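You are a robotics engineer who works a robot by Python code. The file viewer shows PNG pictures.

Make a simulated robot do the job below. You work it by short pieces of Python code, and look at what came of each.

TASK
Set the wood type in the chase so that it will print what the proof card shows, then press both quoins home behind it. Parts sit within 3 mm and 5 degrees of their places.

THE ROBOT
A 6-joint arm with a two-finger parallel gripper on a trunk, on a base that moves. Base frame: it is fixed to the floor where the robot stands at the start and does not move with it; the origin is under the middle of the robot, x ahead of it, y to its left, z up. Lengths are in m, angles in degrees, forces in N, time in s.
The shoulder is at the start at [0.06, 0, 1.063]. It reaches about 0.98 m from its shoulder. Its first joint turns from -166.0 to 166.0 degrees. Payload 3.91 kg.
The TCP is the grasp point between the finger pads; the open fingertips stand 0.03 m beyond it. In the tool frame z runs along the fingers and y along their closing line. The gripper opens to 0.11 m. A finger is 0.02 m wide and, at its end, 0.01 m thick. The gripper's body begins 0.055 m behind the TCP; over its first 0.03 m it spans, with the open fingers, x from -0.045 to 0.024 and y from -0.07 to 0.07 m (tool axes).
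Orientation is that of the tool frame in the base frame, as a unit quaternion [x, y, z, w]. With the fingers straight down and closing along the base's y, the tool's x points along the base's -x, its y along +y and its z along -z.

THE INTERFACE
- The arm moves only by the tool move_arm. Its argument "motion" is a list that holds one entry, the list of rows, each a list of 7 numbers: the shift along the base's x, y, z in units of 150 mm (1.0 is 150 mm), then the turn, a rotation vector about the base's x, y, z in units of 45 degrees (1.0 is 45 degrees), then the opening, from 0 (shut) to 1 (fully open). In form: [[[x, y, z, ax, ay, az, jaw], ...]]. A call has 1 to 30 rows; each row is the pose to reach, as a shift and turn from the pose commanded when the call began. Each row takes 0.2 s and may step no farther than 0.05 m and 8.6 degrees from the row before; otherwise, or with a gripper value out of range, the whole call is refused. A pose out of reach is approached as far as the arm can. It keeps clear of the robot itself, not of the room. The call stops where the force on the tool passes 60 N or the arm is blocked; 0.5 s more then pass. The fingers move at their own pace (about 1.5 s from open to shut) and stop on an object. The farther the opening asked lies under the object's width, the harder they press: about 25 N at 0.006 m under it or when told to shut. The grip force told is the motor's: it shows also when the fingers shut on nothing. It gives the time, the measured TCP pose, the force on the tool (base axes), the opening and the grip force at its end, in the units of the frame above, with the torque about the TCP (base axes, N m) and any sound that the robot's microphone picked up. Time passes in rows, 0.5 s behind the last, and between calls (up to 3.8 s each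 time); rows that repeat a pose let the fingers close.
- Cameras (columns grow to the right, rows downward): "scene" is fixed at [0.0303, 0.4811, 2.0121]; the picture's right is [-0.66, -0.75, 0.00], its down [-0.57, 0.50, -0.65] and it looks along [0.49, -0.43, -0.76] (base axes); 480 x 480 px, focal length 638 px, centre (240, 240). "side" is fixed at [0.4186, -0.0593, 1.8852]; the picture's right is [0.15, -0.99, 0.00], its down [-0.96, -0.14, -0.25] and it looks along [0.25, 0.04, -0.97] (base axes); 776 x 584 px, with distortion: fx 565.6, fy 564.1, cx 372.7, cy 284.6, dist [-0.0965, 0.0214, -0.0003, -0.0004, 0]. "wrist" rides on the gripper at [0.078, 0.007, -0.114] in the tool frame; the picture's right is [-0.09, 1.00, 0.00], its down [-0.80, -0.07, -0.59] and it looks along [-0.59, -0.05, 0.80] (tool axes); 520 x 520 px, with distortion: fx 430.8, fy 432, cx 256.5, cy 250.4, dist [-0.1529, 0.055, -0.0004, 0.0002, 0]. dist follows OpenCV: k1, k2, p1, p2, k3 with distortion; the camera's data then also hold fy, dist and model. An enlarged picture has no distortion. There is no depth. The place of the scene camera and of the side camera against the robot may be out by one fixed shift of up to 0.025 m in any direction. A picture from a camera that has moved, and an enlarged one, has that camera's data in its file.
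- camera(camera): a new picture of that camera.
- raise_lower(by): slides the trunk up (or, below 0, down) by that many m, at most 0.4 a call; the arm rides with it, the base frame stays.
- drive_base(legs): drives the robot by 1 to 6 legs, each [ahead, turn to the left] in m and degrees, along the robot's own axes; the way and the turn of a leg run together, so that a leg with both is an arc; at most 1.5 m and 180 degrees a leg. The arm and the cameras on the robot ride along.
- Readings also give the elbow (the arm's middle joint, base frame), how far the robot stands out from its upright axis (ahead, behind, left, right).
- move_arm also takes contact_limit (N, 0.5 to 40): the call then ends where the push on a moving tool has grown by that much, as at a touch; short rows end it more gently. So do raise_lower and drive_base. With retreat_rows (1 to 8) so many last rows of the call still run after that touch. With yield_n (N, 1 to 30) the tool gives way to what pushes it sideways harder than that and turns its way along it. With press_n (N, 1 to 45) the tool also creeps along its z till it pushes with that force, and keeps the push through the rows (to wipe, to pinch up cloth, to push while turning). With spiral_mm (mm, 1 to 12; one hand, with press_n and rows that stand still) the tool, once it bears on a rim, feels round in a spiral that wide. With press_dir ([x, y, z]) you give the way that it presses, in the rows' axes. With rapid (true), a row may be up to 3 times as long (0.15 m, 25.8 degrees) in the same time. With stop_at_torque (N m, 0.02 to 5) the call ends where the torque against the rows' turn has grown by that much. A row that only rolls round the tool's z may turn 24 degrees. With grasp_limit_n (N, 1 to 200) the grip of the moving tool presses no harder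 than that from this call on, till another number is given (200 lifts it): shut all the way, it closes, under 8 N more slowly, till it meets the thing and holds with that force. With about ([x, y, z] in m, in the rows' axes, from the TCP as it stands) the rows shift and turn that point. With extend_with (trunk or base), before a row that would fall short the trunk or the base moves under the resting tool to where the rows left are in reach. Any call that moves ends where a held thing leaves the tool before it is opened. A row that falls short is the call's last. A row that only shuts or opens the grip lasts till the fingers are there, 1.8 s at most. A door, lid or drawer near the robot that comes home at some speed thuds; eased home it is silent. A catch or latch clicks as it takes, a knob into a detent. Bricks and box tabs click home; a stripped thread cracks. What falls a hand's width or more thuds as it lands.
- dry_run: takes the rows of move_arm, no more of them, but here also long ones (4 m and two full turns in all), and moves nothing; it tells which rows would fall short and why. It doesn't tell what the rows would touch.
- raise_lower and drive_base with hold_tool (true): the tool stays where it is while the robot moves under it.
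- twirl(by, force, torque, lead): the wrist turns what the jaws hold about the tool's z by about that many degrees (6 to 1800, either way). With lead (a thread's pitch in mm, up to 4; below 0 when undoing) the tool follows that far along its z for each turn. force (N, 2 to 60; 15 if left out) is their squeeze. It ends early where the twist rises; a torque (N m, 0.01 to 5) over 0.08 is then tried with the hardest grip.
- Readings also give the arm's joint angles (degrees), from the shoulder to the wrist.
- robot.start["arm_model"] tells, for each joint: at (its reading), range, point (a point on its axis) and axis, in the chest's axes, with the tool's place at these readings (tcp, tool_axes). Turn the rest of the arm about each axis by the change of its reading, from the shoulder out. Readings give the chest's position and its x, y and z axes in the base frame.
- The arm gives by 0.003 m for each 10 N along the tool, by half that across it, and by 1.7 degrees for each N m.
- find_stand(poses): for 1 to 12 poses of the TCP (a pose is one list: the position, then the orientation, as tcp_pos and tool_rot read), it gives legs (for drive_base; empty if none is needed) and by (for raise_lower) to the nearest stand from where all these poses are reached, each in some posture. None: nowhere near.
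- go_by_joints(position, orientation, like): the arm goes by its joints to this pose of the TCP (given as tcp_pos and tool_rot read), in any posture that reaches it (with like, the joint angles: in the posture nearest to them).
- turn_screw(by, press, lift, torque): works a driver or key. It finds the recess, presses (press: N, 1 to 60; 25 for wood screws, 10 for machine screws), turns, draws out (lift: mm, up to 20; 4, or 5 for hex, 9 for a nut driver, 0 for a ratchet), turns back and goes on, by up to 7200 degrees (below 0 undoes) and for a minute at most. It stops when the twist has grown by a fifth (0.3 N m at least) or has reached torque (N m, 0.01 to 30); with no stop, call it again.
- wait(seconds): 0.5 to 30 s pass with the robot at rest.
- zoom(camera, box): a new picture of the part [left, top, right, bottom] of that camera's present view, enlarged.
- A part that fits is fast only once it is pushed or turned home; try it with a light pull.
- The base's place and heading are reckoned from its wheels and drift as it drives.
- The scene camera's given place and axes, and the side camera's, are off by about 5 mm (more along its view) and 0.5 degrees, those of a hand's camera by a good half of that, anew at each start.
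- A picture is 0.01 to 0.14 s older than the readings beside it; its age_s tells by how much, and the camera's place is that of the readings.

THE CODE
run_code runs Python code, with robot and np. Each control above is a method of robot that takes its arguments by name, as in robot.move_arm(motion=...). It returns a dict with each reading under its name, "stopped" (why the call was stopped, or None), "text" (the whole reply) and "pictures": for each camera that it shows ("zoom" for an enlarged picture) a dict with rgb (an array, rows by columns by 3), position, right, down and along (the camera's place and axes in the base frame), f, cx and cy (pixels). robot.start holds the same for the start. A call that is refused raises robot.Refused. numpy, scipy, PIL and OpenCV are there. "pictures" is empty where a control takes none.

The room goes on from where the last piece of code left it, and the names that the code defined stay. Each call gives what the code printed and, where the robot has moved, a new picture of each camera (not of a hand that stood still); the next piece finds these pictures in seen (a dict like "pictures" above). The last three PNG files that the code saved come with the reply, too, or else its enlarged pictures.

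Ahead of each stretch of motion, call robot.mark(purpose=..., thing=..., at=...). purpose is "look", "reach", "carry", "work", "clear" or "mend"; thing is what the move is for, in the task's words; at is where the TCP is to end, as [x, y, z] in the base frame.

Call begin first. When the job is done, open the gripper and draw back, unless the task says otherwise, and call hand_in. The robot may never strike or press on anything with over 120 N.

Request:
begin()

```text
The code runs in /workdir/runs/start0.
time: 0.0
tcp_pos: [0.3208, -0.3529, 1.0651]
tool_rot: [0.0, 1.0, 0.001, -0.001]
contact_force: [0.5, -0.2, -0.6]
torque: [0.0, -0.01, -0.02]
gripper_width: 0.1098
grip_force: 0.0
joint angles: [53.4, 10.9, 0.0, 113.6, 0.0, 55.6, -53.4]
elbow: [0.125, -0.0905, 1.451]
trunk travel left (down, up): [-0.488, 0.122]
robot x, y, heading: [-0.0007, -0.0023, -0.3]
stands out: [0.379, 0.26, 0.263, 0.423]
chest position: [0.0002, 0.0003, 1.0624]
chest axes: [[1.0, 0.0, 0.0], [0.0, 1.0, 0.0], [0.0, 0.0, 1.0]]
at 0 s; pictures: scene, wrist, side
```

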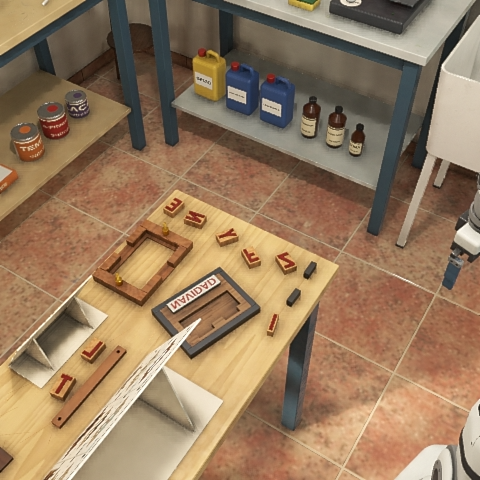

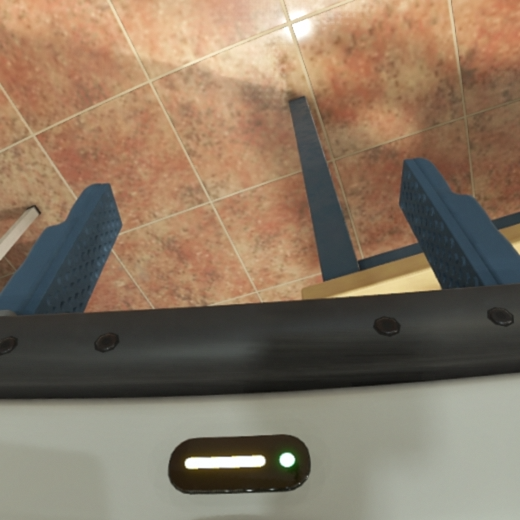

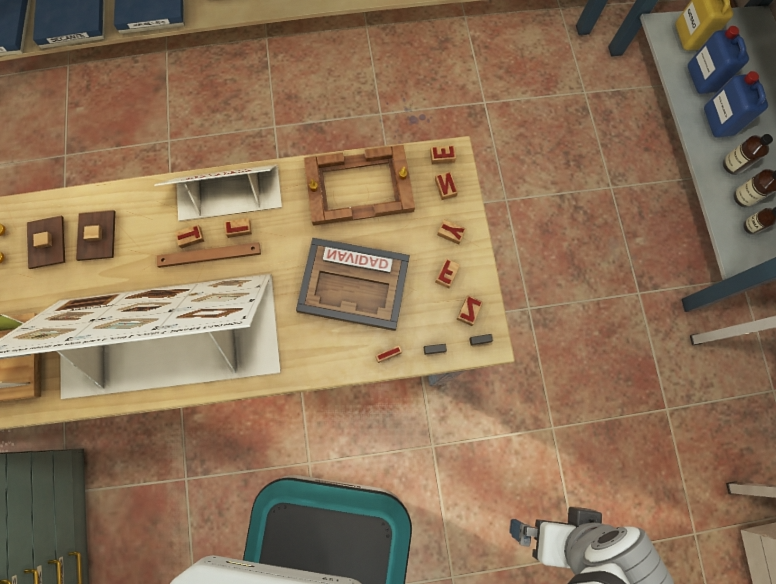

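```python
from PIL import Image
import json
print({k:v for k,v in robot.start.items() if k not in ('pictures','text')})
for k,p in robot.start['pictures'].items(): print(k,{a:b for a,b in p.items() if a!='rgb'})
def Z(cam,box,name=None):
    r=robot.zoom(camera=cam,box=box)
    p=r['pictures']['zoom']
    if name: Image.fromarray(p['rgb']).save(name)
    return p
z1=Z('side',[280,220,420,350],'a.png')
z2=Z('side',[290,120,480,260],'b.png')
z3=Z('side',[360,200,520,380],'c.png')
print({a:b for a,b in z1.items() if a!='rgb'}, z1['rgb'].shape)
```

```text
{'stopped': None, 'time': 0.0, 'tcp_pos': [0.3208, -0.3529, 1.0651], 'tool_rot': [0.0, 1.0, 0.001, -0.001], 'contact_force': [0.5, -0.2, -0.6], 'torque': [0.0, -0.01, -0.02], 'gripper_width': 0.1098, 'grip_force': 0.0, 'joint angles': [53.4, 10.9, 0.0, 113.6, 0.0, 55.6, -53.4], 'elbow': [0.125, -0.0905, 1.451], 'trunk travel left (down, up)': [-0.488, 0.122], 'robot x, y, heading': [-0.0007, -0.0023, -0.3], 'stands out': [0.379, 0.26, 0.263, 0.423], 'chest position': [0.0002, 0.0003, 1.0624], 'chest axes': [[1.0, 0.0, 0.0], [0.0, 1.0, 0.0], [0.0, 0.0, 1.0]], 'arm_model': {'at': [53.41, 10.88, 0.0, 113.56, 0.0, 55.55, -53.41], 'range': [[-164.0, 164.0], [-84.0, 118.0], [0.0, 0.0], [2.0, 147.0], [-164.0, 164.0], [-115.0, 115.0], [-172.0, 172.0]], 'point': [[0.06, 0.0, -0.1598], [0.06, 0.0, 0.0002], [0.0735, -0.0182, 0.118], [0.1271, -0.0904, 0.3858], [0.198, -0.186, 0.35], [0.3217, -0.3526, 0.2077], [0.3217, -0.3526, 0.1377]], 'axis': [[0.0, 0.0, -1.0], [0.803, 0.596, 0.0], [0.0, 0.0, 0.0], [0.803, 0.596, 0.0], [0.4916, -0.6622, -0.5656], [0.8029, 0.5961, 0.0], [0.0, -0.0001, -1.0]], 'slides': [False, False, False, False, False, False, False], 'tcp': [0.3217, -0.3526, 0.0027], 'tool_axes': [[-1.0, 0.0, 0.0], [0.0, 1.0, -0.0001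], [0.0, -0.0001, -1.0]]}}
scene {'position': array([0.0303, 0.4811, 2.0121]), 'right': array([-0.6574, -0.7536,  0.    ]), 'down': array([-0.5704,  0.4976, -0.6535]), 'along': array([ 0.4925, -0.4296, -0.7569]), 'f': 637.5, 'cx': 240.0, 'cy': 240.0, 'age_s': 0.036}
wrist {'position': array([ 0.2443, -0.3463,  1.1794]), 'right': array([ 8.830e-02,  9.961e-01, -8.000e-04]), 'down': array([ 0.801 , -0.0705,  0.5945]), 'along': array([ 0.5921, -0.0531, -0.8041]), 'f': 430.8, 'cx': 256.5, 'cy': 250.4, 'fy': 432.0, 'dist': array([-0.1529,  0.055 , -0.0004,  0.0002,  0.    ]), 'model': 'radial', 'age_s': 0.044}
side {'position': array([ 0.4186, -0.0593,  1.8852]), 'right': array([ 0.1462, -0.9893,  0.    ]), 'down': array([-0.9575, -0.1415, -0.2514]), 'along': array([ 0.2487,  0.0368, -0.9679]), 'f': 565.6, 'cx': 372.7, 'cy': 284.6, 'fy': 564.1, 'dist': array([-0.0965,  0.0214, -0.0003, -0.0004,  0.    ]), 'model': 'radial', 'age_s': 0.046}
{'position': array([ 0.4186, -0.0593,  1.8852]), 'right': array([ 0.1462, -0.9893,  0.    ]), 'down': array([-0.9575, -0.1415, -0.2514]), 'along': array([ 0.2487,  0.0368, -0.9679]), 'f': 2521.4, 'cx': 489.7, 'cy': 289.9, 'age_s': 0.046} (584, 776, 3)
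at 0 s; pictures: a.png, b.png, c.png
```

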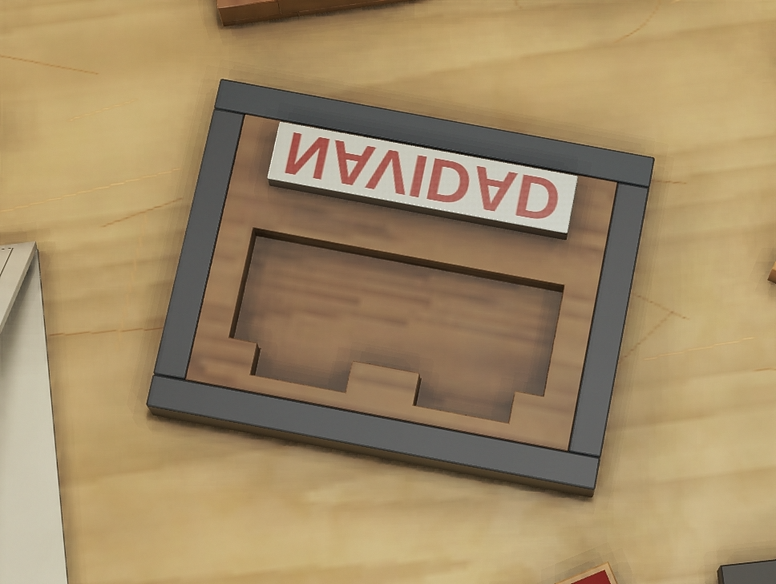

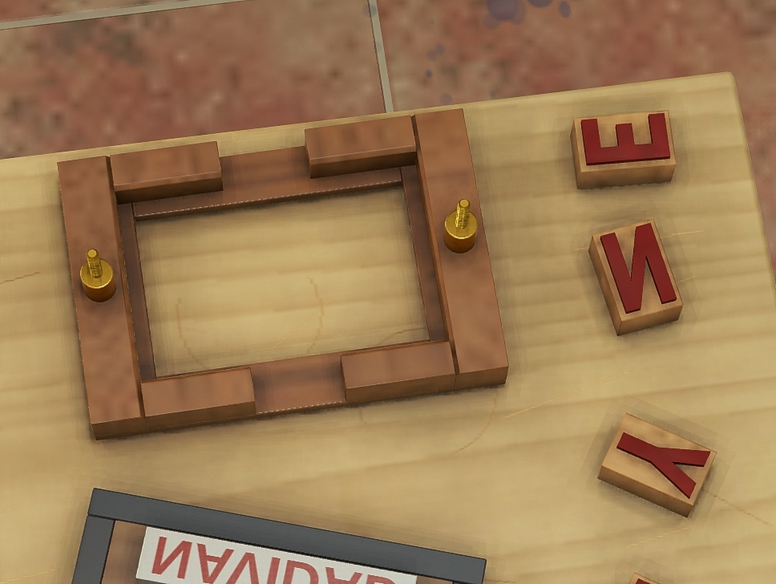

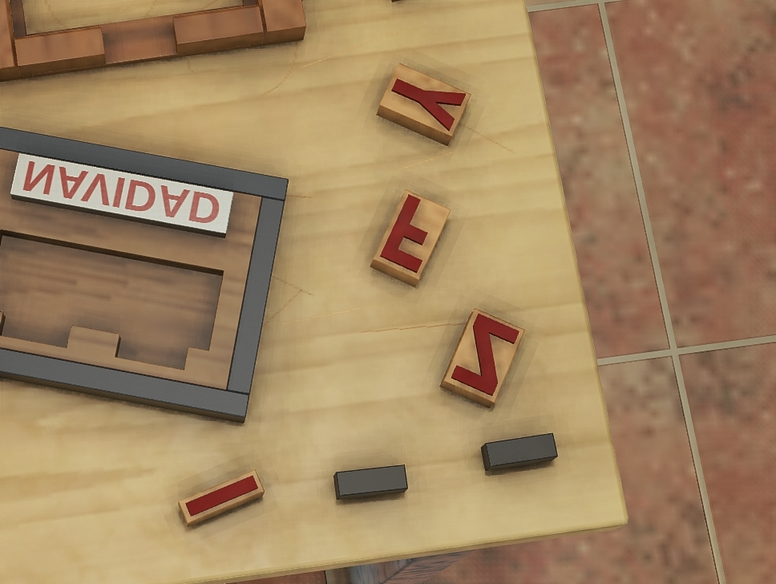

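```python
z1=Z('side',[140,140,300,280],'a.png')
z2=Z('side',[0,250,290,410],'b.png')
z3=Z('scene',[0,280,140,440],'c.png')
```

```text
at 0 s; pictures: a.png, b.png, c.png
```

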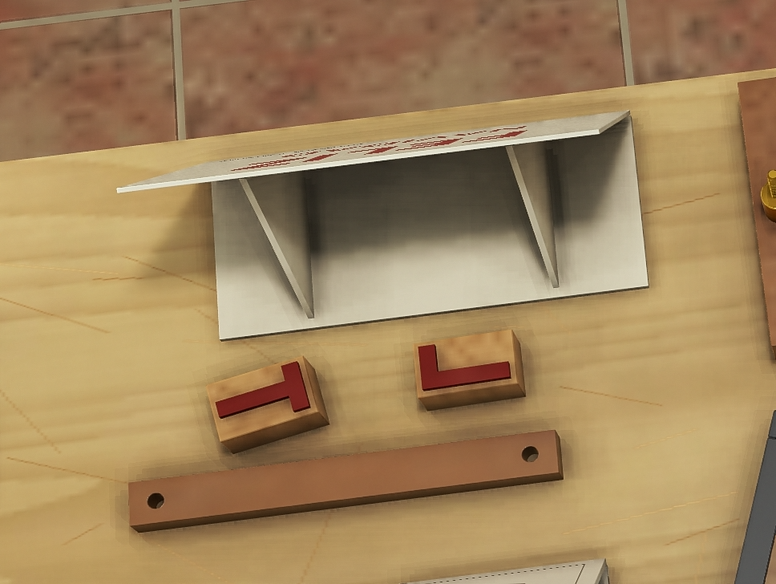

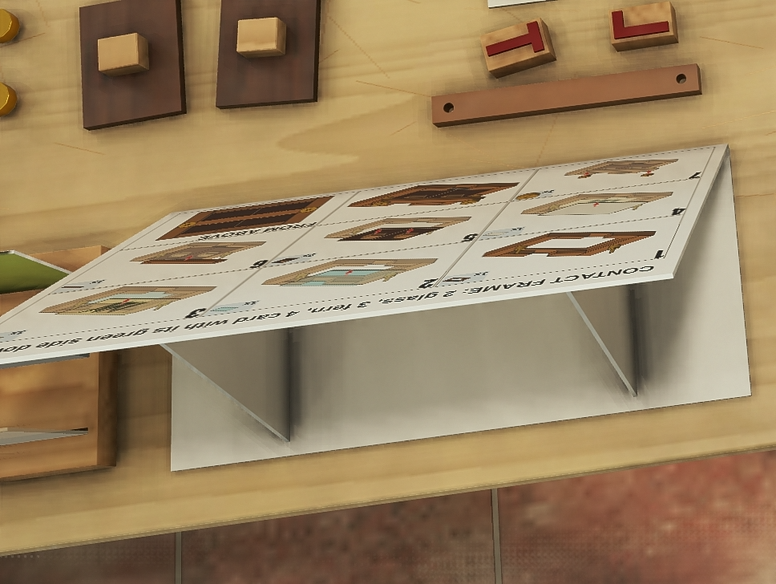

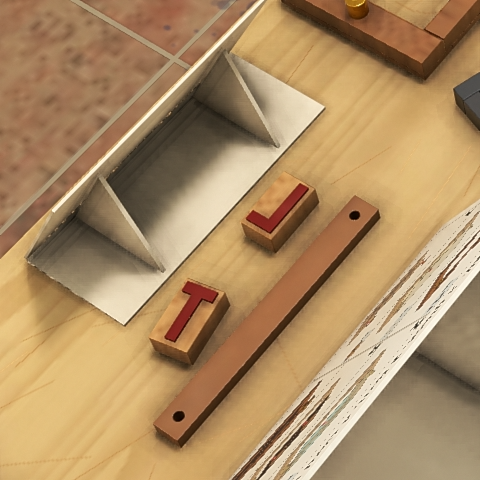

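```python
import cv2
z=Z('side',[155,135,285,232],'a.png')
print({a:b for a,b in z.items() if a!='rgb'})
z4=Z('side',[190,150,265,206],'b.png')
print({a:b for a,b in z4.items() if a!='rgb'})
```

```text
{'position': array([ 0.4186, -0.0593,  1.8852]), 'right': array([ 0.1462, -0.9893,  0.    ]), 'down': array([-0.9575, -0.1415, -0.2514]), 'along': array([ 0.2487,  0.0368, -0.9679]), 'f': 3269.1, 'cx': 1284.1, 'cy': 887.0, 'age_s': 0.046}
{'position': array([ 0.4186, -0.0593,  1.8852]), 'right': array([ 0.1462, -0.9893,  0.    ]), 'down': array([-0.9575, -0.1415, -0.2514]), 'along': array([ 0.2487,  0.0368, -0.9679]), 'f': 5680.7, 'cx': 1862.7, 'cy': 1377.5, 'age_s': 0.046}
at 0 s; pictures: a.png, b.png
```

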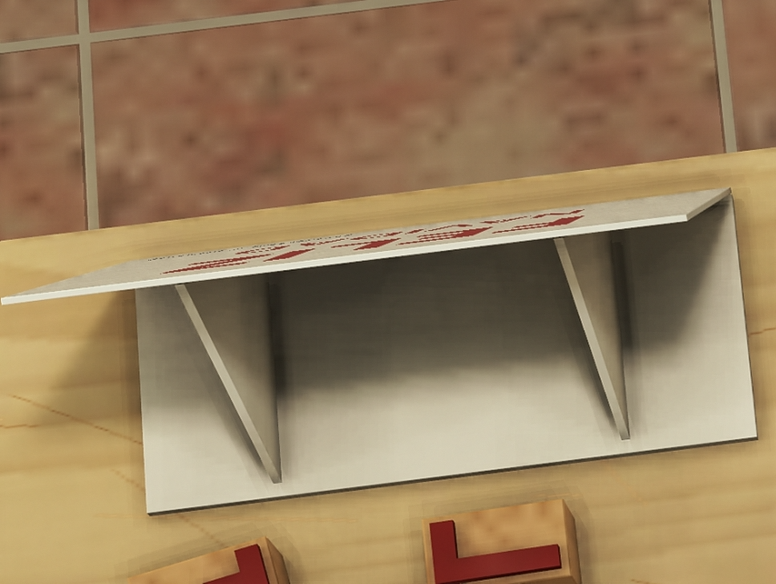

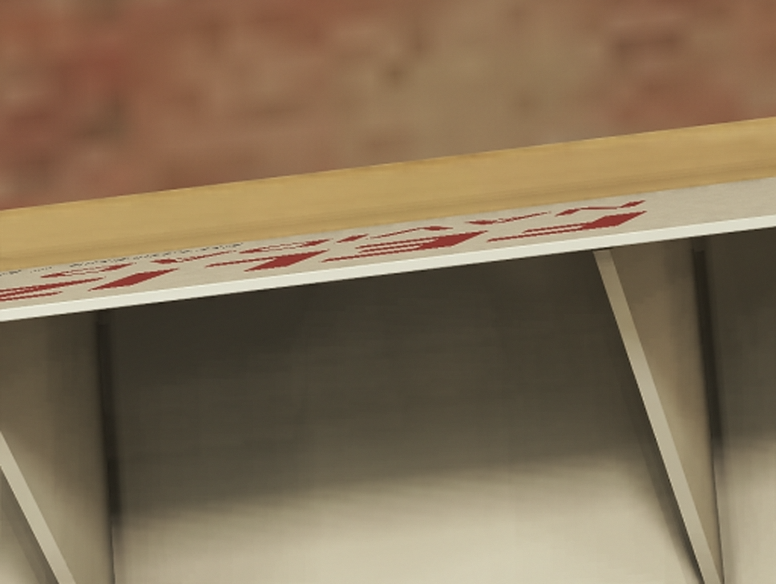

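```python
im=z['rgb']
big=cv2.resize(im[170:320,0:776],None,fx=2,fy=4,interpolation=cv2.INTER_CUBIC)
Image.fromarray(big).save('a.png')
# viewer stands at +x looking to -x: viewer's left = -y = picture right
src=np.float32([[686,215],[2,297],[131,259],[730,188]])
dst=np.float32([[20,20],[880,20],[880,520],[20,520]])
H=cv2.getPerspectiveTransform(src,dst)
Image.fromarray(cv2.warpPerspective(im,H,(900,540),flags=cv2.INTER_CUBIC)).save('b.png')
```

```text
at 0 s; pictures: a.png, b.png
```

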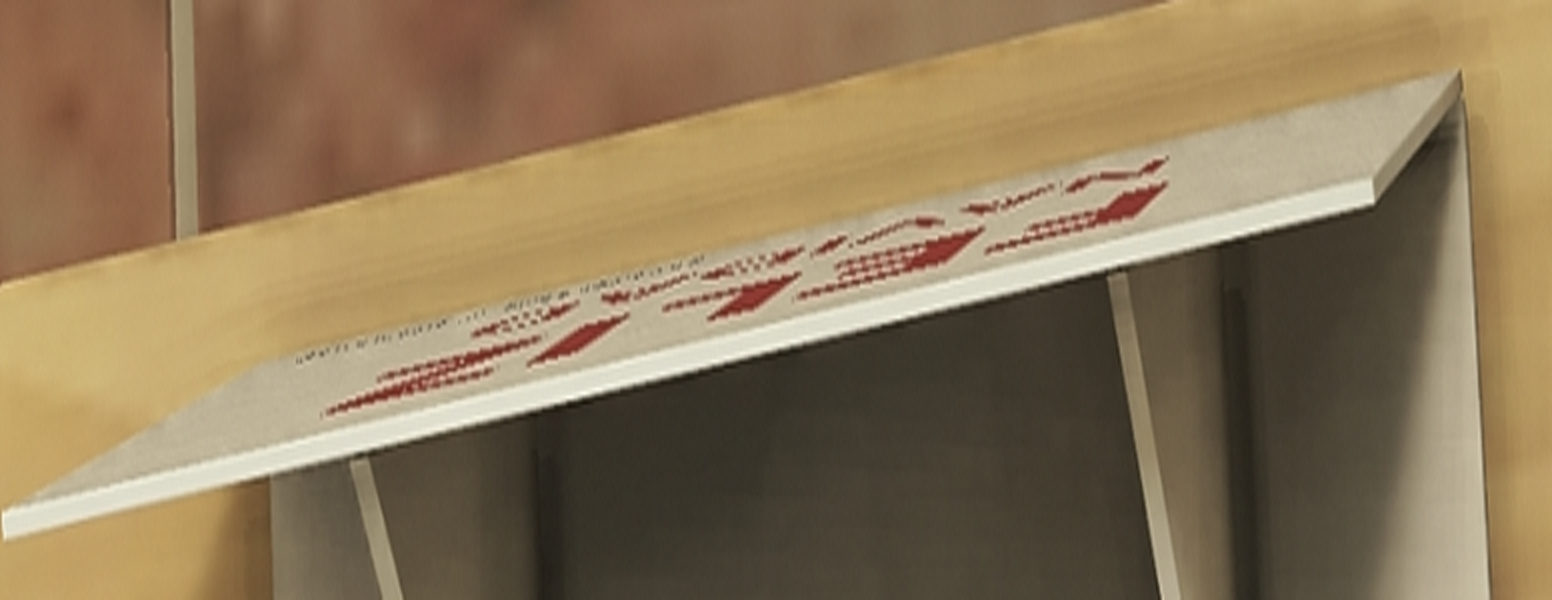

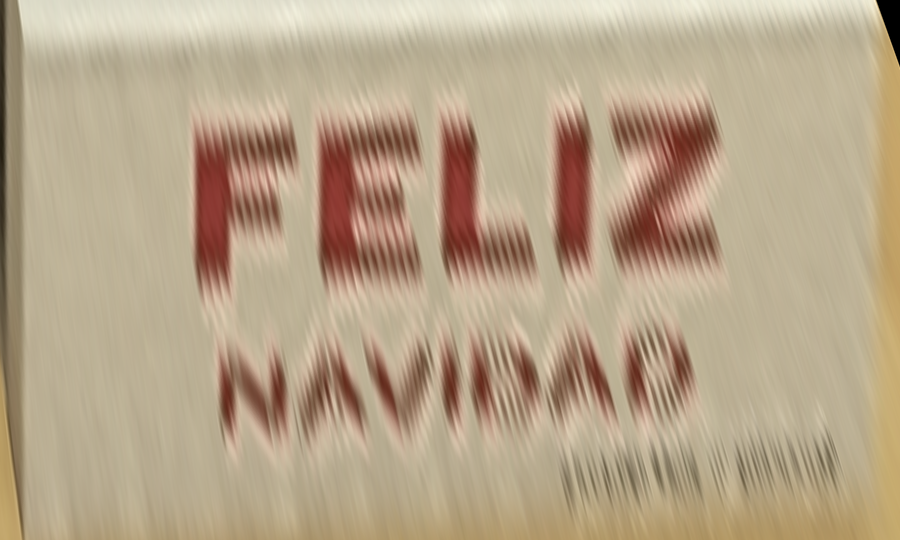

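```python
def ray(p,u,v):
    if 'dist' in p and p.get('dist') is not None:
        K=np.array([[p['f'],0,p['cx']],[0,p.get('fy',p['f']),p['cy']],[0,0,1]])
        x,y=cv2.undistortPoints(np.array([[[u,v]]],float),K,np.array(p['dist'])).ravel()
    else:
        x=(u-p['cx'])/p['f']; y=(v-p['cy'])/p.get('fy',p['f'])
    d=np.array(p['along'])+x*np.array(p['right'])+y*np.array(p['down'])
    return np.array(p['position']),d/np.linalg.norm(d)
def onz(p,u,v,z):
    o,d=ray(p,u,v); return o+d*(z-o[2])/d[2]
def proj(p,P):
    P=np.atleast_2d(P)-np.array(p['position'])
    x=P@p['right']/(P@p['along']); y=P@p['down']/(P@p['along'])
    if 'dist' in p and p.get('dist') is not None:
        k1,k2,p1,p2,k3=p['dist']; r2=x*x+y*y; s=1+k1*r2+k2*r2*r2+k3*r2**3
        x,y=x*s+2*p1*x*y+p2*(r2+2*x*x), y*s+p1*(r2+2*y*y)+2*p2*x*y
    return np.c_[p['cx']+p['f']*x,p['cy']+p.get('fy',p['f'])*y]
def tri(obs):
    A=np.zeros((3,3));b=np.zeros(3);rs=[]
    for p,u,v in obs:
        o,d=ray(p,u,v);M=np.eye(3)-np.outer(d,d);A+=M;b+=M@o;rs.append((o,M))
    X=np.linalg.solve(A,b)
    return X,[round(float(np.linalg.norm(M@(X-o))),4) for o,M in rs]
np.set_printoptions(precision=4,suppress=True,linewidth=160)
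sC=Z('side',[290,230,420,335],'a.png')
cC=Z('scene',[145,255,265,365])
Image.fromarray(cv2.resize(cC['rgb'],None,fx=2,fy=2,interpolation=cv2.INTER_CUBIC)).save('b.png')
cQ=Z('scene',[230,235,340,345])
Image.fromarray(cv2.resize(cQ['rgb'],None,fx=2,fy=2,interpolation=cv2.INTER_CUBIC)).save('c.png')
```

```text
at 0 s; pictures: a.png, b.png, c.png
```

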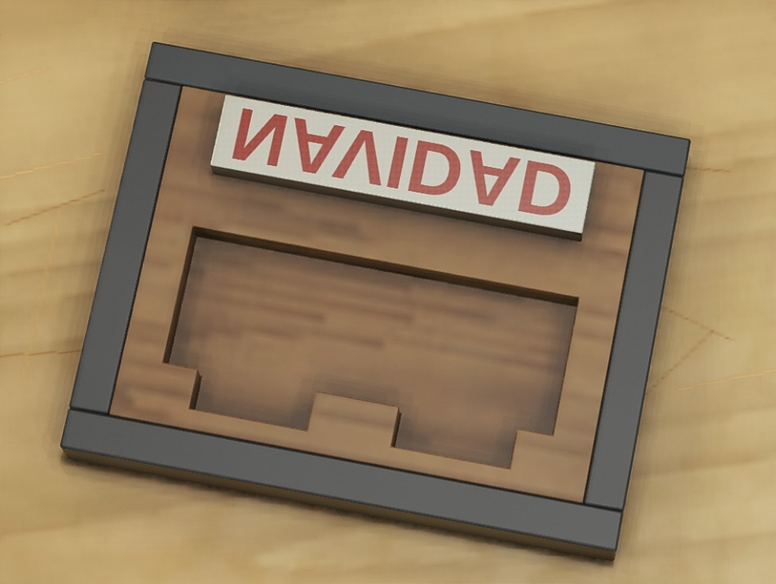

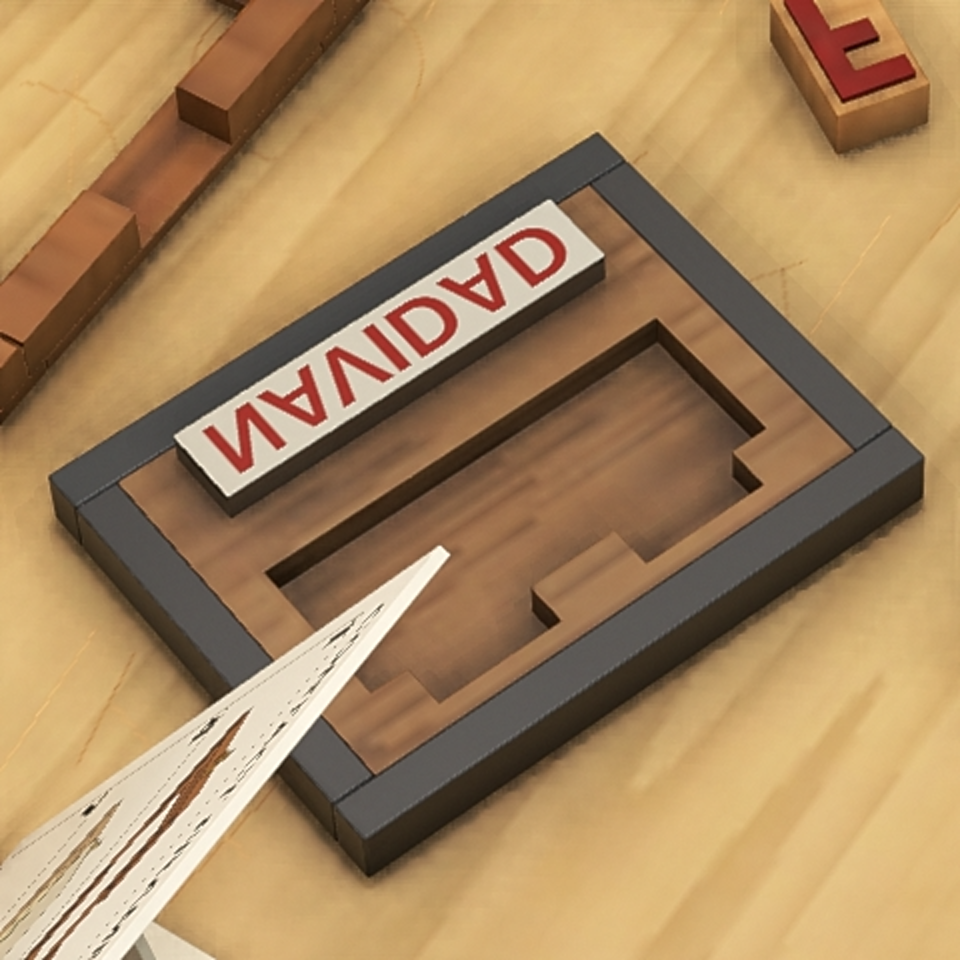

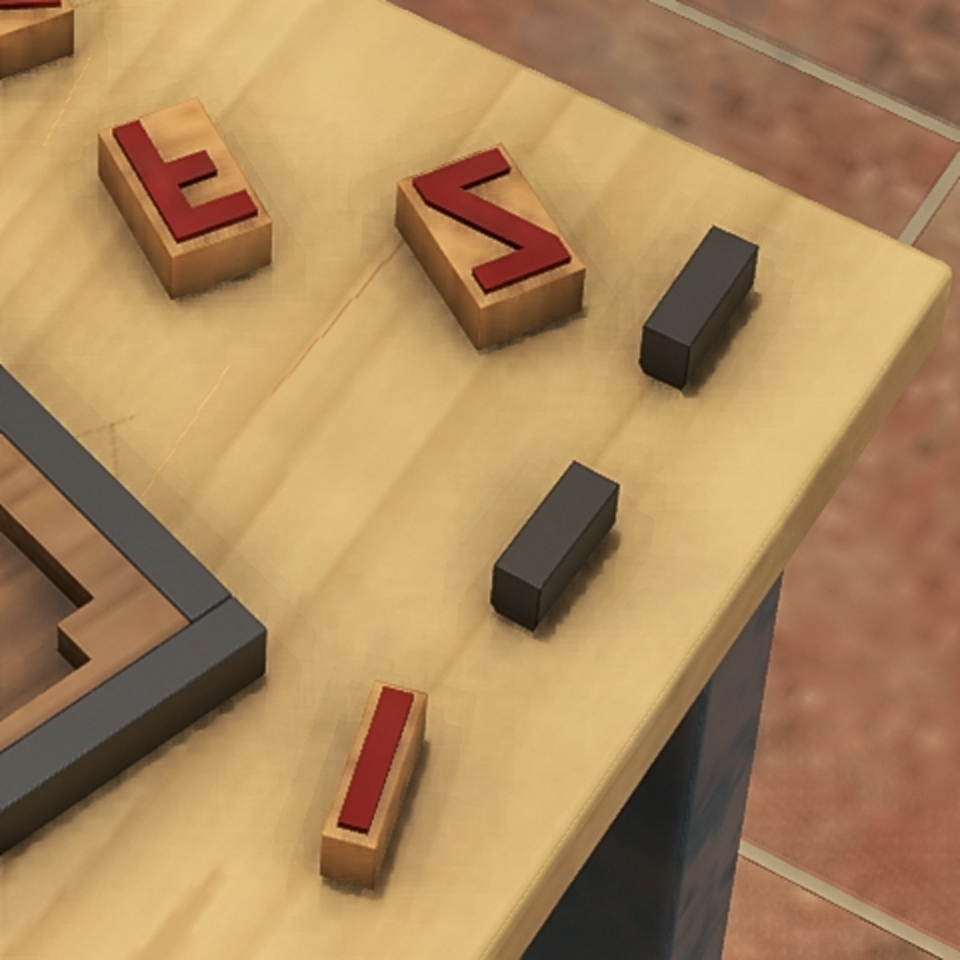

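```python
pts={'FL':((152,42),(50,477)),'FR':((690,139),(598,133)),'NR':((615,549),(923,458)),'NL':((61,446),(367,838)),
'pFL':((193,227),(266,572)),'pFR':((579,297),(658,319)),'pNR':((553,435),(766,428)),
'nFL':((225,95),(174,436)),'nFR':((594,162),(551,199)),'nNR':((583,233),(605,254)),'nNL':((211,165),(227,497)),
'q2R':((512,469),(762,489)),'q2Rt':((517,430),(733,453)),'mL':((316,393),(532,588)),'mR':((399,407),(616,532))}
T={}
for k,(a,b) in pts.items():
    X,r=tri([(sC,*a),(cC,(b[0]+.5)/2-.5,(b[1]+.5)/2-.5)]);T[k]=X;print(k,X,r)
sQ=Z('side',[365,280,505,385],'a.png')
sF=Z('side',[400,200,530,298],'b.png')
sE=Z('side',[380,120,510,218],'c.png')
```

```text
FL [0.7554 0.1066 0.8633] [0.0013, 0.0013]
FR [ 0.7475 -0.0814  0.8652] [0.001, 0.001]
NR [ 0.603  -0.0756  0.865 ] [0.0013, 0.0013]
NL [0.6103 0.1117 0.8641] [0.0016, 0.0016]
pFL [0.692  0.0813 0.8638] [0.0012, 0.0012]
pFR [ 0.6866 -0.0518  0.8644] [0.0013, 0.0013]
pNR [ 0.6381 -0.0498  0.8655] [0.0011, 0.0011]
nFL [0.7367 0.0771 0.8748] [0.001, 0.001]
nFR [ 0.7306 -0.0503  0.8773] [0.0011, 0.0011]
nNR [ 0.706  -0.0499  0.8764] [0.0008, 0.0008]
nNL [0.712  0.0778 0.8736] [0.0009, 0.0009]
q2R [ 0.6257 -0.0377  0.8612] [0.0009, 0.0009]
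q2Rt [ 0.6381 -0.0377  0.8651] [0.0011, 0.0011]
mL [0.6411 0.0308 0.8637] [0.0011, 0.0011]
mR [0.6402 0.0024 0.8637] [0.0013, 0.0013]
at 0 s; pictures: a.png, b.png, c.png
```

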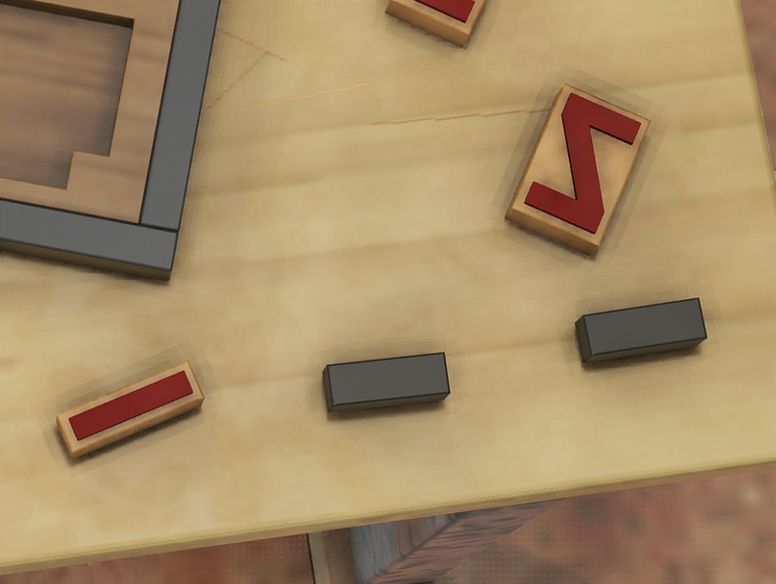

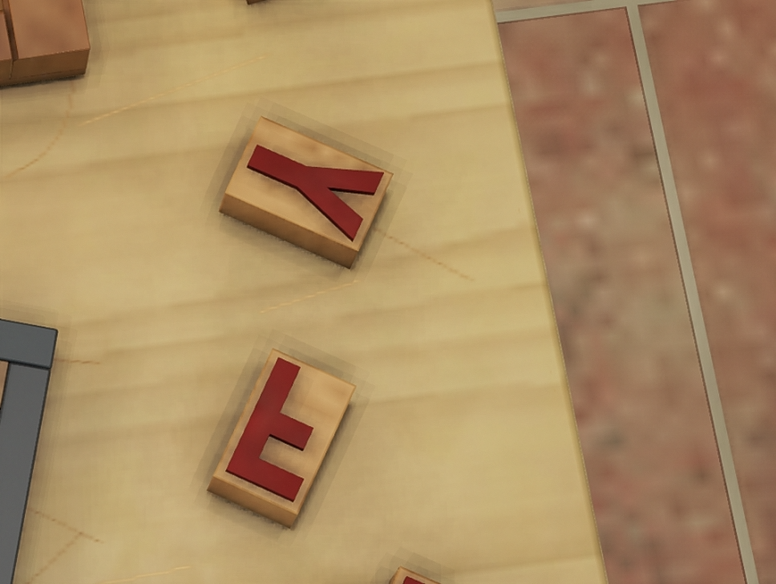

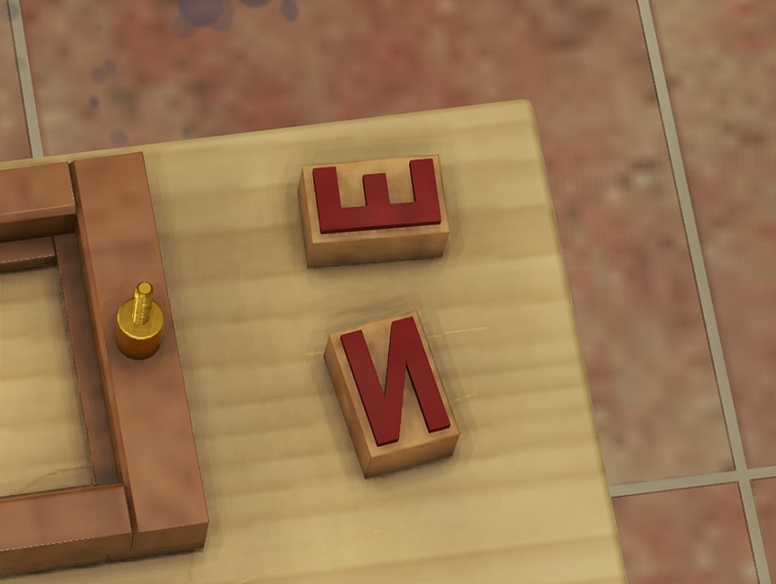

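```python
def save2(p,name,k=2):
    Image.fromarray(cv2.resize(p['rgb'],None,fx=k,fy=k,interpolation=cv2.INTER_CUBIC)).save(name)
def h2(b,k=2): return ((b[0]+.5)/k-.5,(b[1]+.5)/k-.5)
cE=Z('scene',[150,180,230,260]);save2(cE,'a.png')
cL=Z('scene',[45,325,125,405]);save2(cL,'b.png')
sL=Z('side',[165,185,295,283],'c.png')
```

```text
at 0 s; pictures: a.png, b.png, c.png
```

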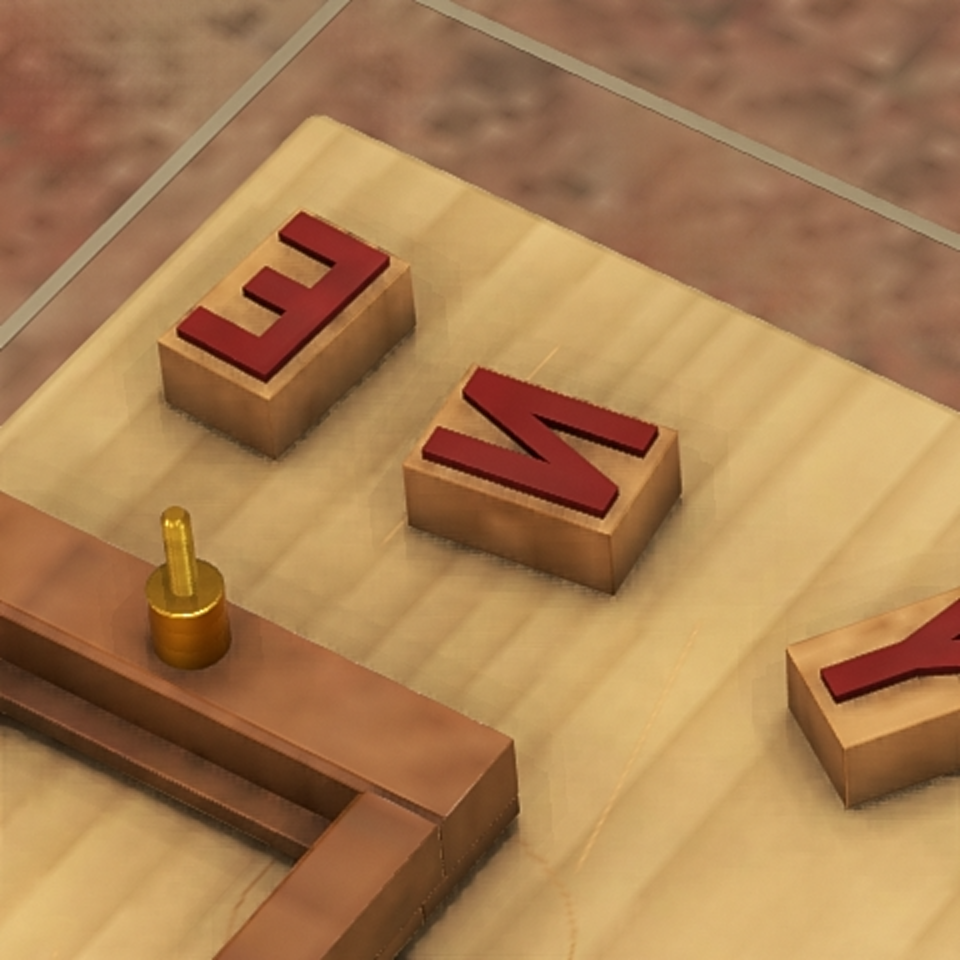

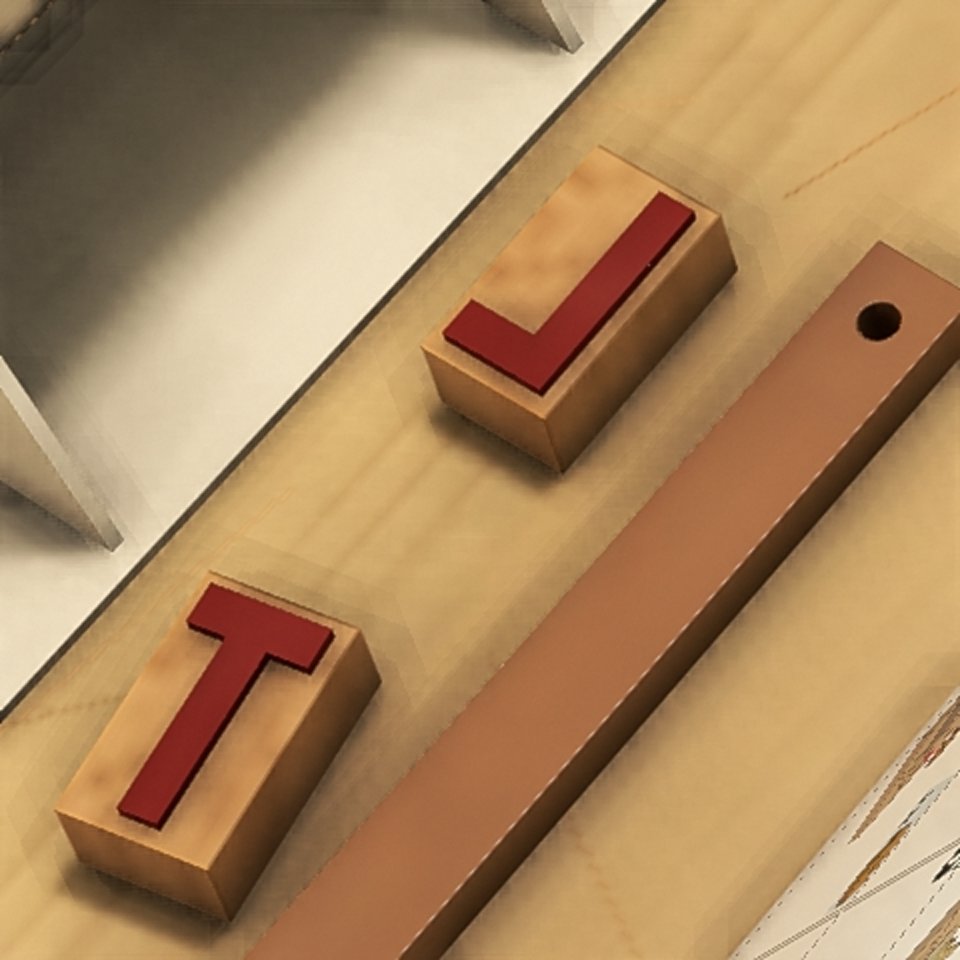

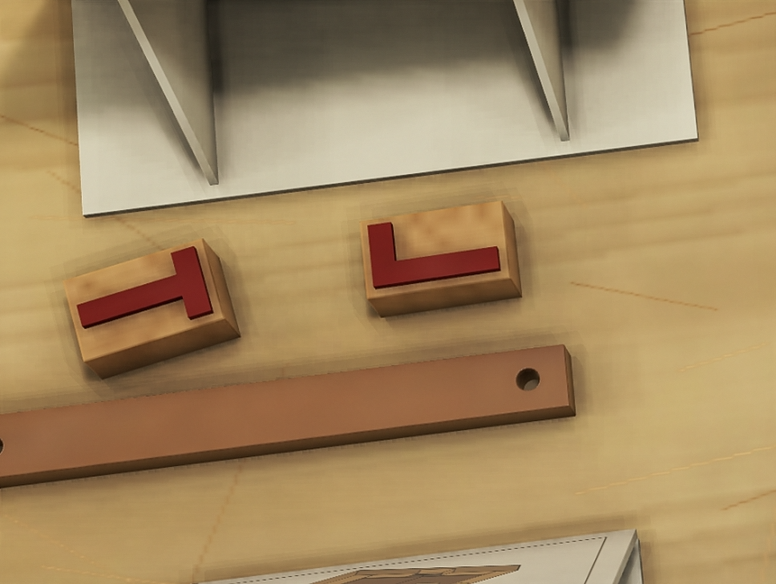

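```python
cG=Z('scene',[400,215,480,295]);save2(cG,'a.png')
sG=Z('side',[490,486,620,584],'b.png')
w0=robot.start['pictures']['wrist'];save2(w0,'c.png')
```

```text
at 0 s; pictures: a.png, b.png, c.png
```

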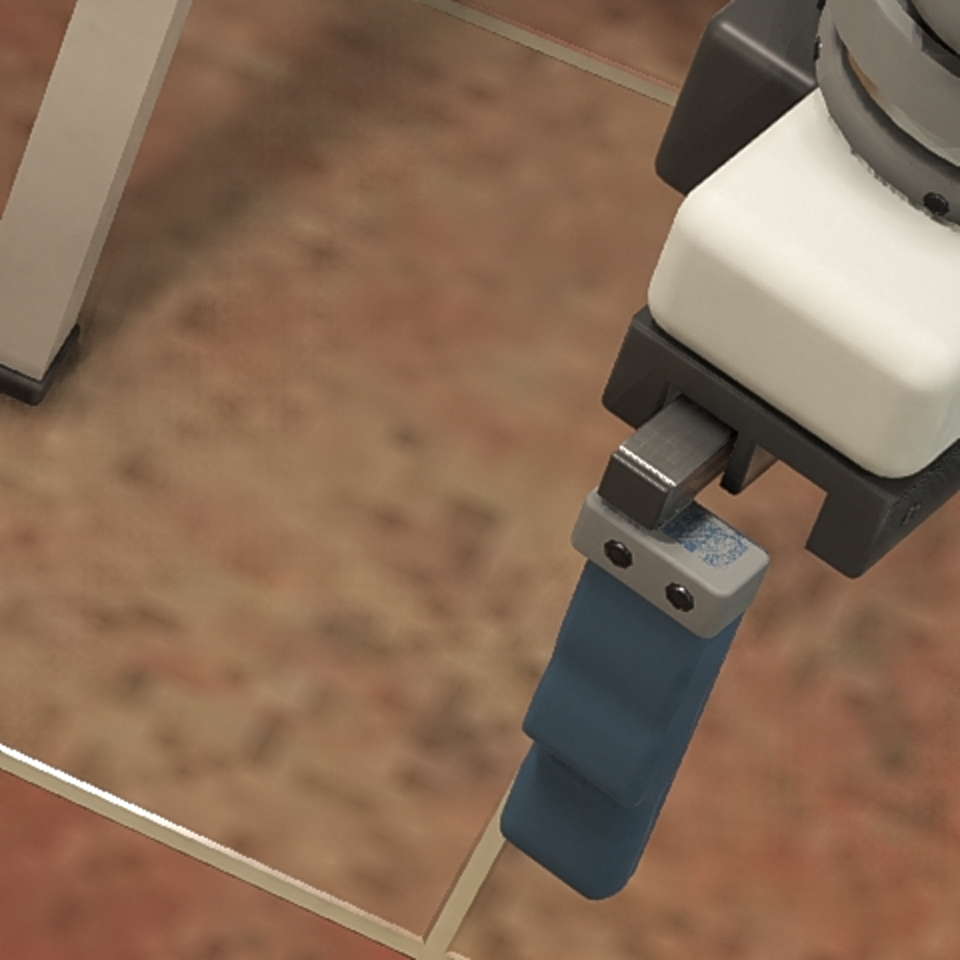

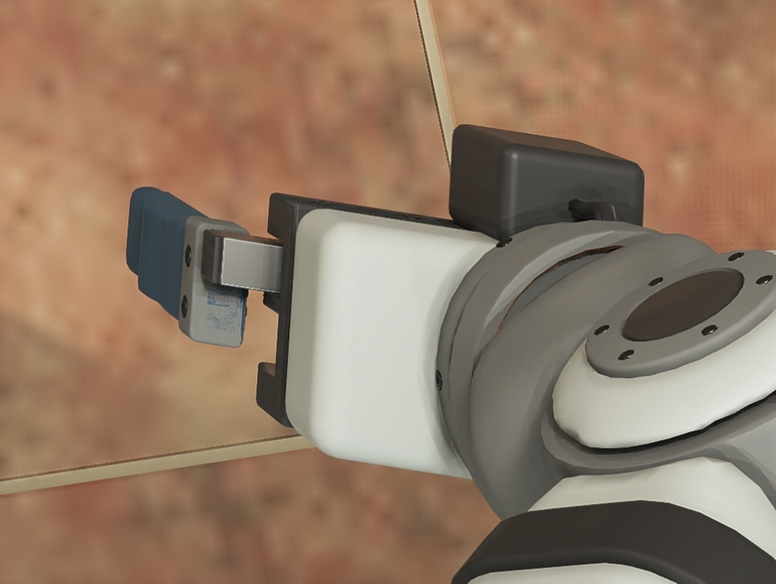

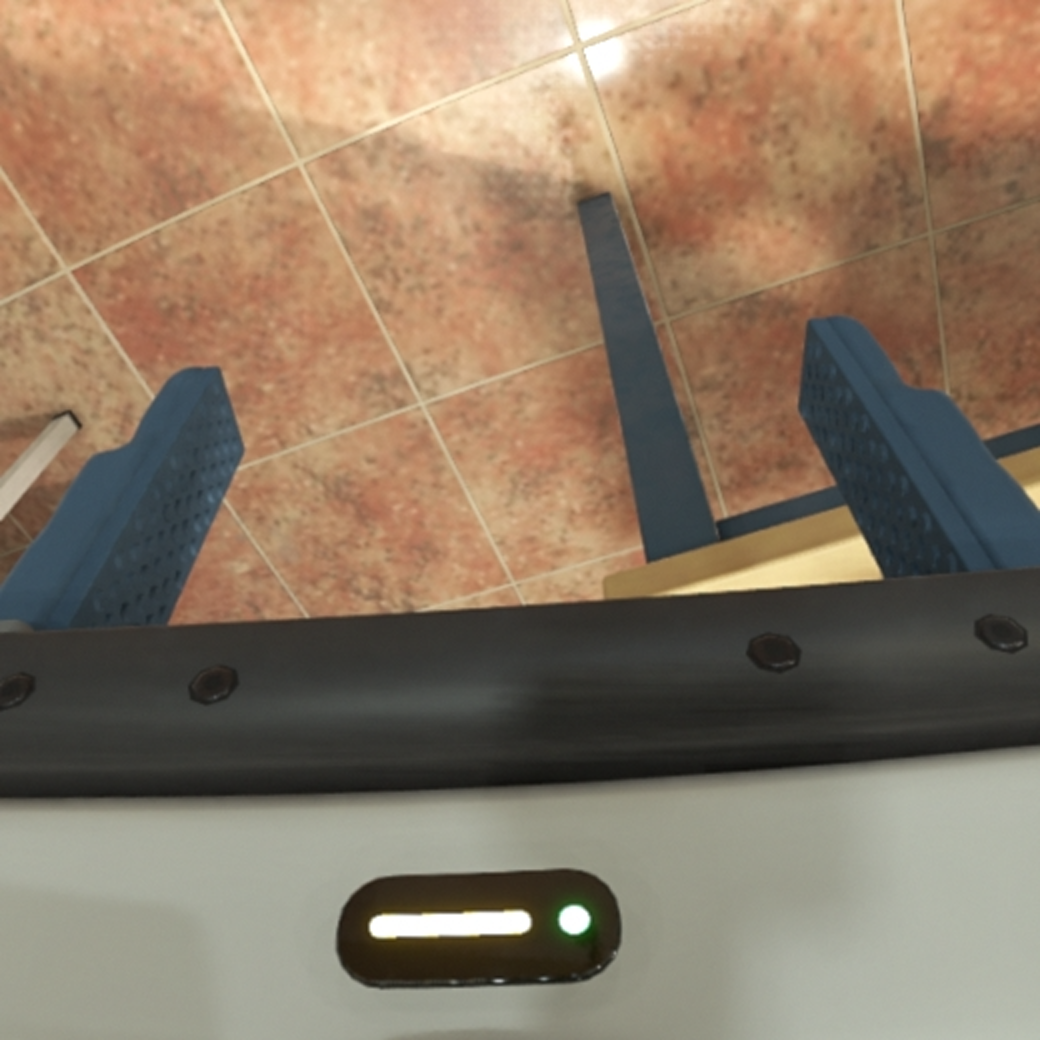

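```python
def t2(n,ps,a,pc,b):
    X,r=tri([(ps,*a),(pc,*h2(b))]);T[n]=X;print(n,X,r);return X
t2('screw1',sG,(189,255),cG,(618,553));t2('screw2',sG,(185,307),cG,(680,598))
print('tcp',robot.start['tcp_pos'])
print('pred tip corners scene',proj(cG,[[0.3308,-0.3529+0.065,1.0351],[0.3108,-0.3529+0.065,1.0351]])*2)
print('pred tip corners side',proj(sG,[[0.3308,-0.3529+0.065,1.0351],[0.3108,-0.3529+0.065,1.0351]]))
print('pred wrist',proj(w0,[[0.3208+sx*.01,-0.3529+sy*0.055,1.0351] for sy in(-1,1) for sx in (-1,1)])*2)
# E
t2('E1',sE,(302,166),cE,(158,342));t2('E3',sE,(448,230),cE,(410,266));t2('E4',sE,(310,243),cE,(268,399));t2('E4b',sE,(307,268),cE,(274,459));t2('E3b',sE,(443,255),cE,(415,326))
# L
t2('L1',sL,(360,222),cL,(421,347));t2('L2',sL,(502,200),cL,(599,146));t2('L3',sL,(511,278),cL,(720,214));t2('L4',sL,(367,298),cL,(546,419));t2('L3b',sL,(522,296),cL,(737,268));t2('L4b',sL,(381,317),cL,(562,474))
# F
t2('F1',sF,(273,348),cQ,(98,132));t2('F2',sF,(355,386),cQ,(199,98));t2('F3',sF,(297,514),cQ,(271,221));t2('F4',sF,(213,476),cQ,(173,258));t2('F4b',sF,(207,490),cQ,(173,298))
# Z
t2('Z1',sQ,(566,84),cQ,(397,181));t2('Z2',sQ,(651,121),cQ,(501,143));t2('Z3',sQ,(600,246),cQ,(585,267));t2('Z4',sQ,(512,208),cQ,(481,308));t2('Z4b',sQ,(505,217),cQ,(479,349))
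# I
t2('I1',sQ,(56,416),cQ,(322,835));t2('I2',sQ,(189,360),cQ,(375,681));t2('I3',sQ,(204,397),cQ,(427,693));t2('I4',sQ,(71,452),cQ,(376,848))
# quoins
t2('Qa1',sQ,(327,366),cQ,(493,566));t2('Qa2',sQ,(444,352),cQ,(575,461));t2('Qa3',sQ,(450,393),cQ,(619,485));t2('Qa4',sQ,(333,406),cQ,(540,589))
t2('Qb1',sQ,(583,315),cQ,(642,325));t2('Qb2',sQ,(699,298),cQ,(715,226));t2('Qb3',sQ,(706,338),cQ,(759,246));t2('Qb4',sQ,(590,355),cQ,(690,346))
S=robot.start['pictures']
X,r=tri([(S['side'],271,276),(S['scene'],201,319.5)]);print('big sign top corner',X,r)
X,r=tri([(z,686,217),(S['scene'],75,293)]);print('card top corner',X,r)
for n,uv in {'signbaseN':(279,373),'signbaseF':(272,275),'tblNR':(513,361),'tblFR':(470,137),'cardbaseN':(282,207)}.items(): print(n,onz(S['side'],*uv,0.85))
```

```text
screw1 [ 0.3195 -0.2636  1.1358] [0.0022, 0.0022]
screw2 [ 0.3084 -0.2636  1.1357] [0.0022, 0.0022]
tcp [0.3208, -0.3529, 1.0651]
pred tip corners scene [[479.3036 830.2122]
 [582.1287 906.778 ]]
pred tip corners side [[190.0563 161.5438]
 [183.967  243.0615]]
pred wrist [[219.0189 350.7202]
 [246.3168 440.1121]
 [810.7653 302.7989]
 [800.3461 398.2414]]
E1 [ 0.9799 -0.0939  0.8654] [0.0, 0.0]
E3 [ 0.9625 -0.1461  0.8663] [0.0003, 0.0003]
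E4 [ 0.9502 -0.1001  0.8678] [0.0001, 0.0001]
E4b [ 0.9513 -0.1008  0.848 ] [0.0002, 0.0002]
E3b [ 0.9636 -0.147   0.8465] [0.0, 0.0]
L1 [0.7637 0.2818 0.8609] [0.0012, 0.0012]
L2 [0.7779 0.2367 0.8612] [0.0014, 0.0014]
L3 [0.7516 0.2284 0.8616] [0.0011, 0.0011]
L4 [0.7374 0.2735 0.8615] [0.0016, 0.0016]
L3b [0.7516 0.2284 0.8438] [0.0012, 0.0012]
L4b [0.7377 0.2737 0.8426] [0.0013, 0.0013]
F1 [ 0.751  -0.1504  0.8665] [0.0006, 0.0006]
F2 [ 0.7414 -0.1778  0.8681] [0.001, 0.001]
F3 [ 0.6972 -0.1641  0.8675] [0.0007, 0.0007]
F4 [ 0.7057 -0.1366  0.8667] [0.001, 0.001]
F4b [ 0.7054 -0.1366  0.85  ] [0.0011, 0.0011]
Z1 [ 0.6849 -0.1983  0.8681] [0.0007, 0.0007]
Z2 [ 0.6761 -0.2278  0.8686] [0.0008, 0.0008]
Z3 [ 0.6313 -0.2153  0.8681] [0.0009, 0.0009]
Z4 [ 0.6396 -0.1852  0.8681] [0.0011, 0.0011]
Z4b [ 0.6398 -0.1855  0.8503] [0.0015, 0.0015]
I1 [ 0.549  -0.0451  0.8659] [0.0013, 0.0013]
I2 [ 0.5738 -0.0858  0.8651] [0.0013, 0.0013]
I3 [ 0.5621 -0.0923  0.8665] [0.0014, 0.0014]
I4 [ 0.5377 -0.0518  0.8667] [0.0017, 0.0017]
Qa1 [ 0.5783 -0.1308  0.8676] [0.0011, 0.0011]
Qa2 [ 0.588  -0.1684  0.8687] [0.0015, 0.0015]
Qa3 [ 0.5751 -0.1718  0.8685] [0.0012, 0.0012]
Qa4 [ 0.5653 -0.1344  0.8682] [0.0012, 0.0012]
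Qb1 [ 0.6071 -0.212   0.8696] [0.001, 0.001]
Qb2 [ 0.618  -0.2494  0.8701] [0.0013, 0.0013]
Qb3 [ 0.605  -0.2526  0.8712] [0.0012, 0.0012]
Qb4 [ 0.5938 -0.2157  0.8707] [0.0014, 0.0014]
big sign top corner [0.5986 0.1167 1.0369] [0.0308, 0.0308]
card top corner [0.8781 0.2119 0.8878] [0.0044, 0.0044]
signbaseN [0.4942 0.1248 0.85  ]
signbaseF [0.6753 0.1726 0.85  ]
tblNR [ 0.5782 -0.2968  0.85  ]
tblFR [ 1.0237 -0.1715  0.85  ]
cardbaseN [0.8151 0.1799 0.85  ]
at 0 s; pictures: none, as the robot has not moved
```

```python
cP=Z('scene',[195,275,275,355]);save2(cP,'a.png')
sS=Z('side',[220,260,350,358],'b.png')
cQ2=Z('scene',[262,245,342,325]);save2(cQ2,'c.png')
from scipy.spatial.transform import Rotation as Rot
def Rtool(yaw): return Rot.from_euler('z',yaw,degrees=True)*Rot.from_quat([0,1,0,0])
def pose(p,yaw): return list(map(float,p))+list(map(float,Rtool(yaw).as_quat()))
ps=[pose([0.975,-0.13,0.885],14),pose([0.975,-0.13,0.97],14),pose([0.765,0.245,0.885],17),pose([0.73,-0.17,0.885],71),pose([0.56,-0.08,0.885],31),pose([0.67,0.06,0.89],88),pose([0.67,0.03,0.89],-92),pose([0.58,-0.16,0.885],15),pose([0.61,-0.24,0.885],15)]
r=robot.find_stand(poses=ps);print(r['text'])
```

```text
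legs: [[0.0, 26.6], [0.3354, 0.0], [0.0, -26.6]]
by: 0.1
at 0 s; pictures: scene, wrist, side, a.png, b.png, c.png
```

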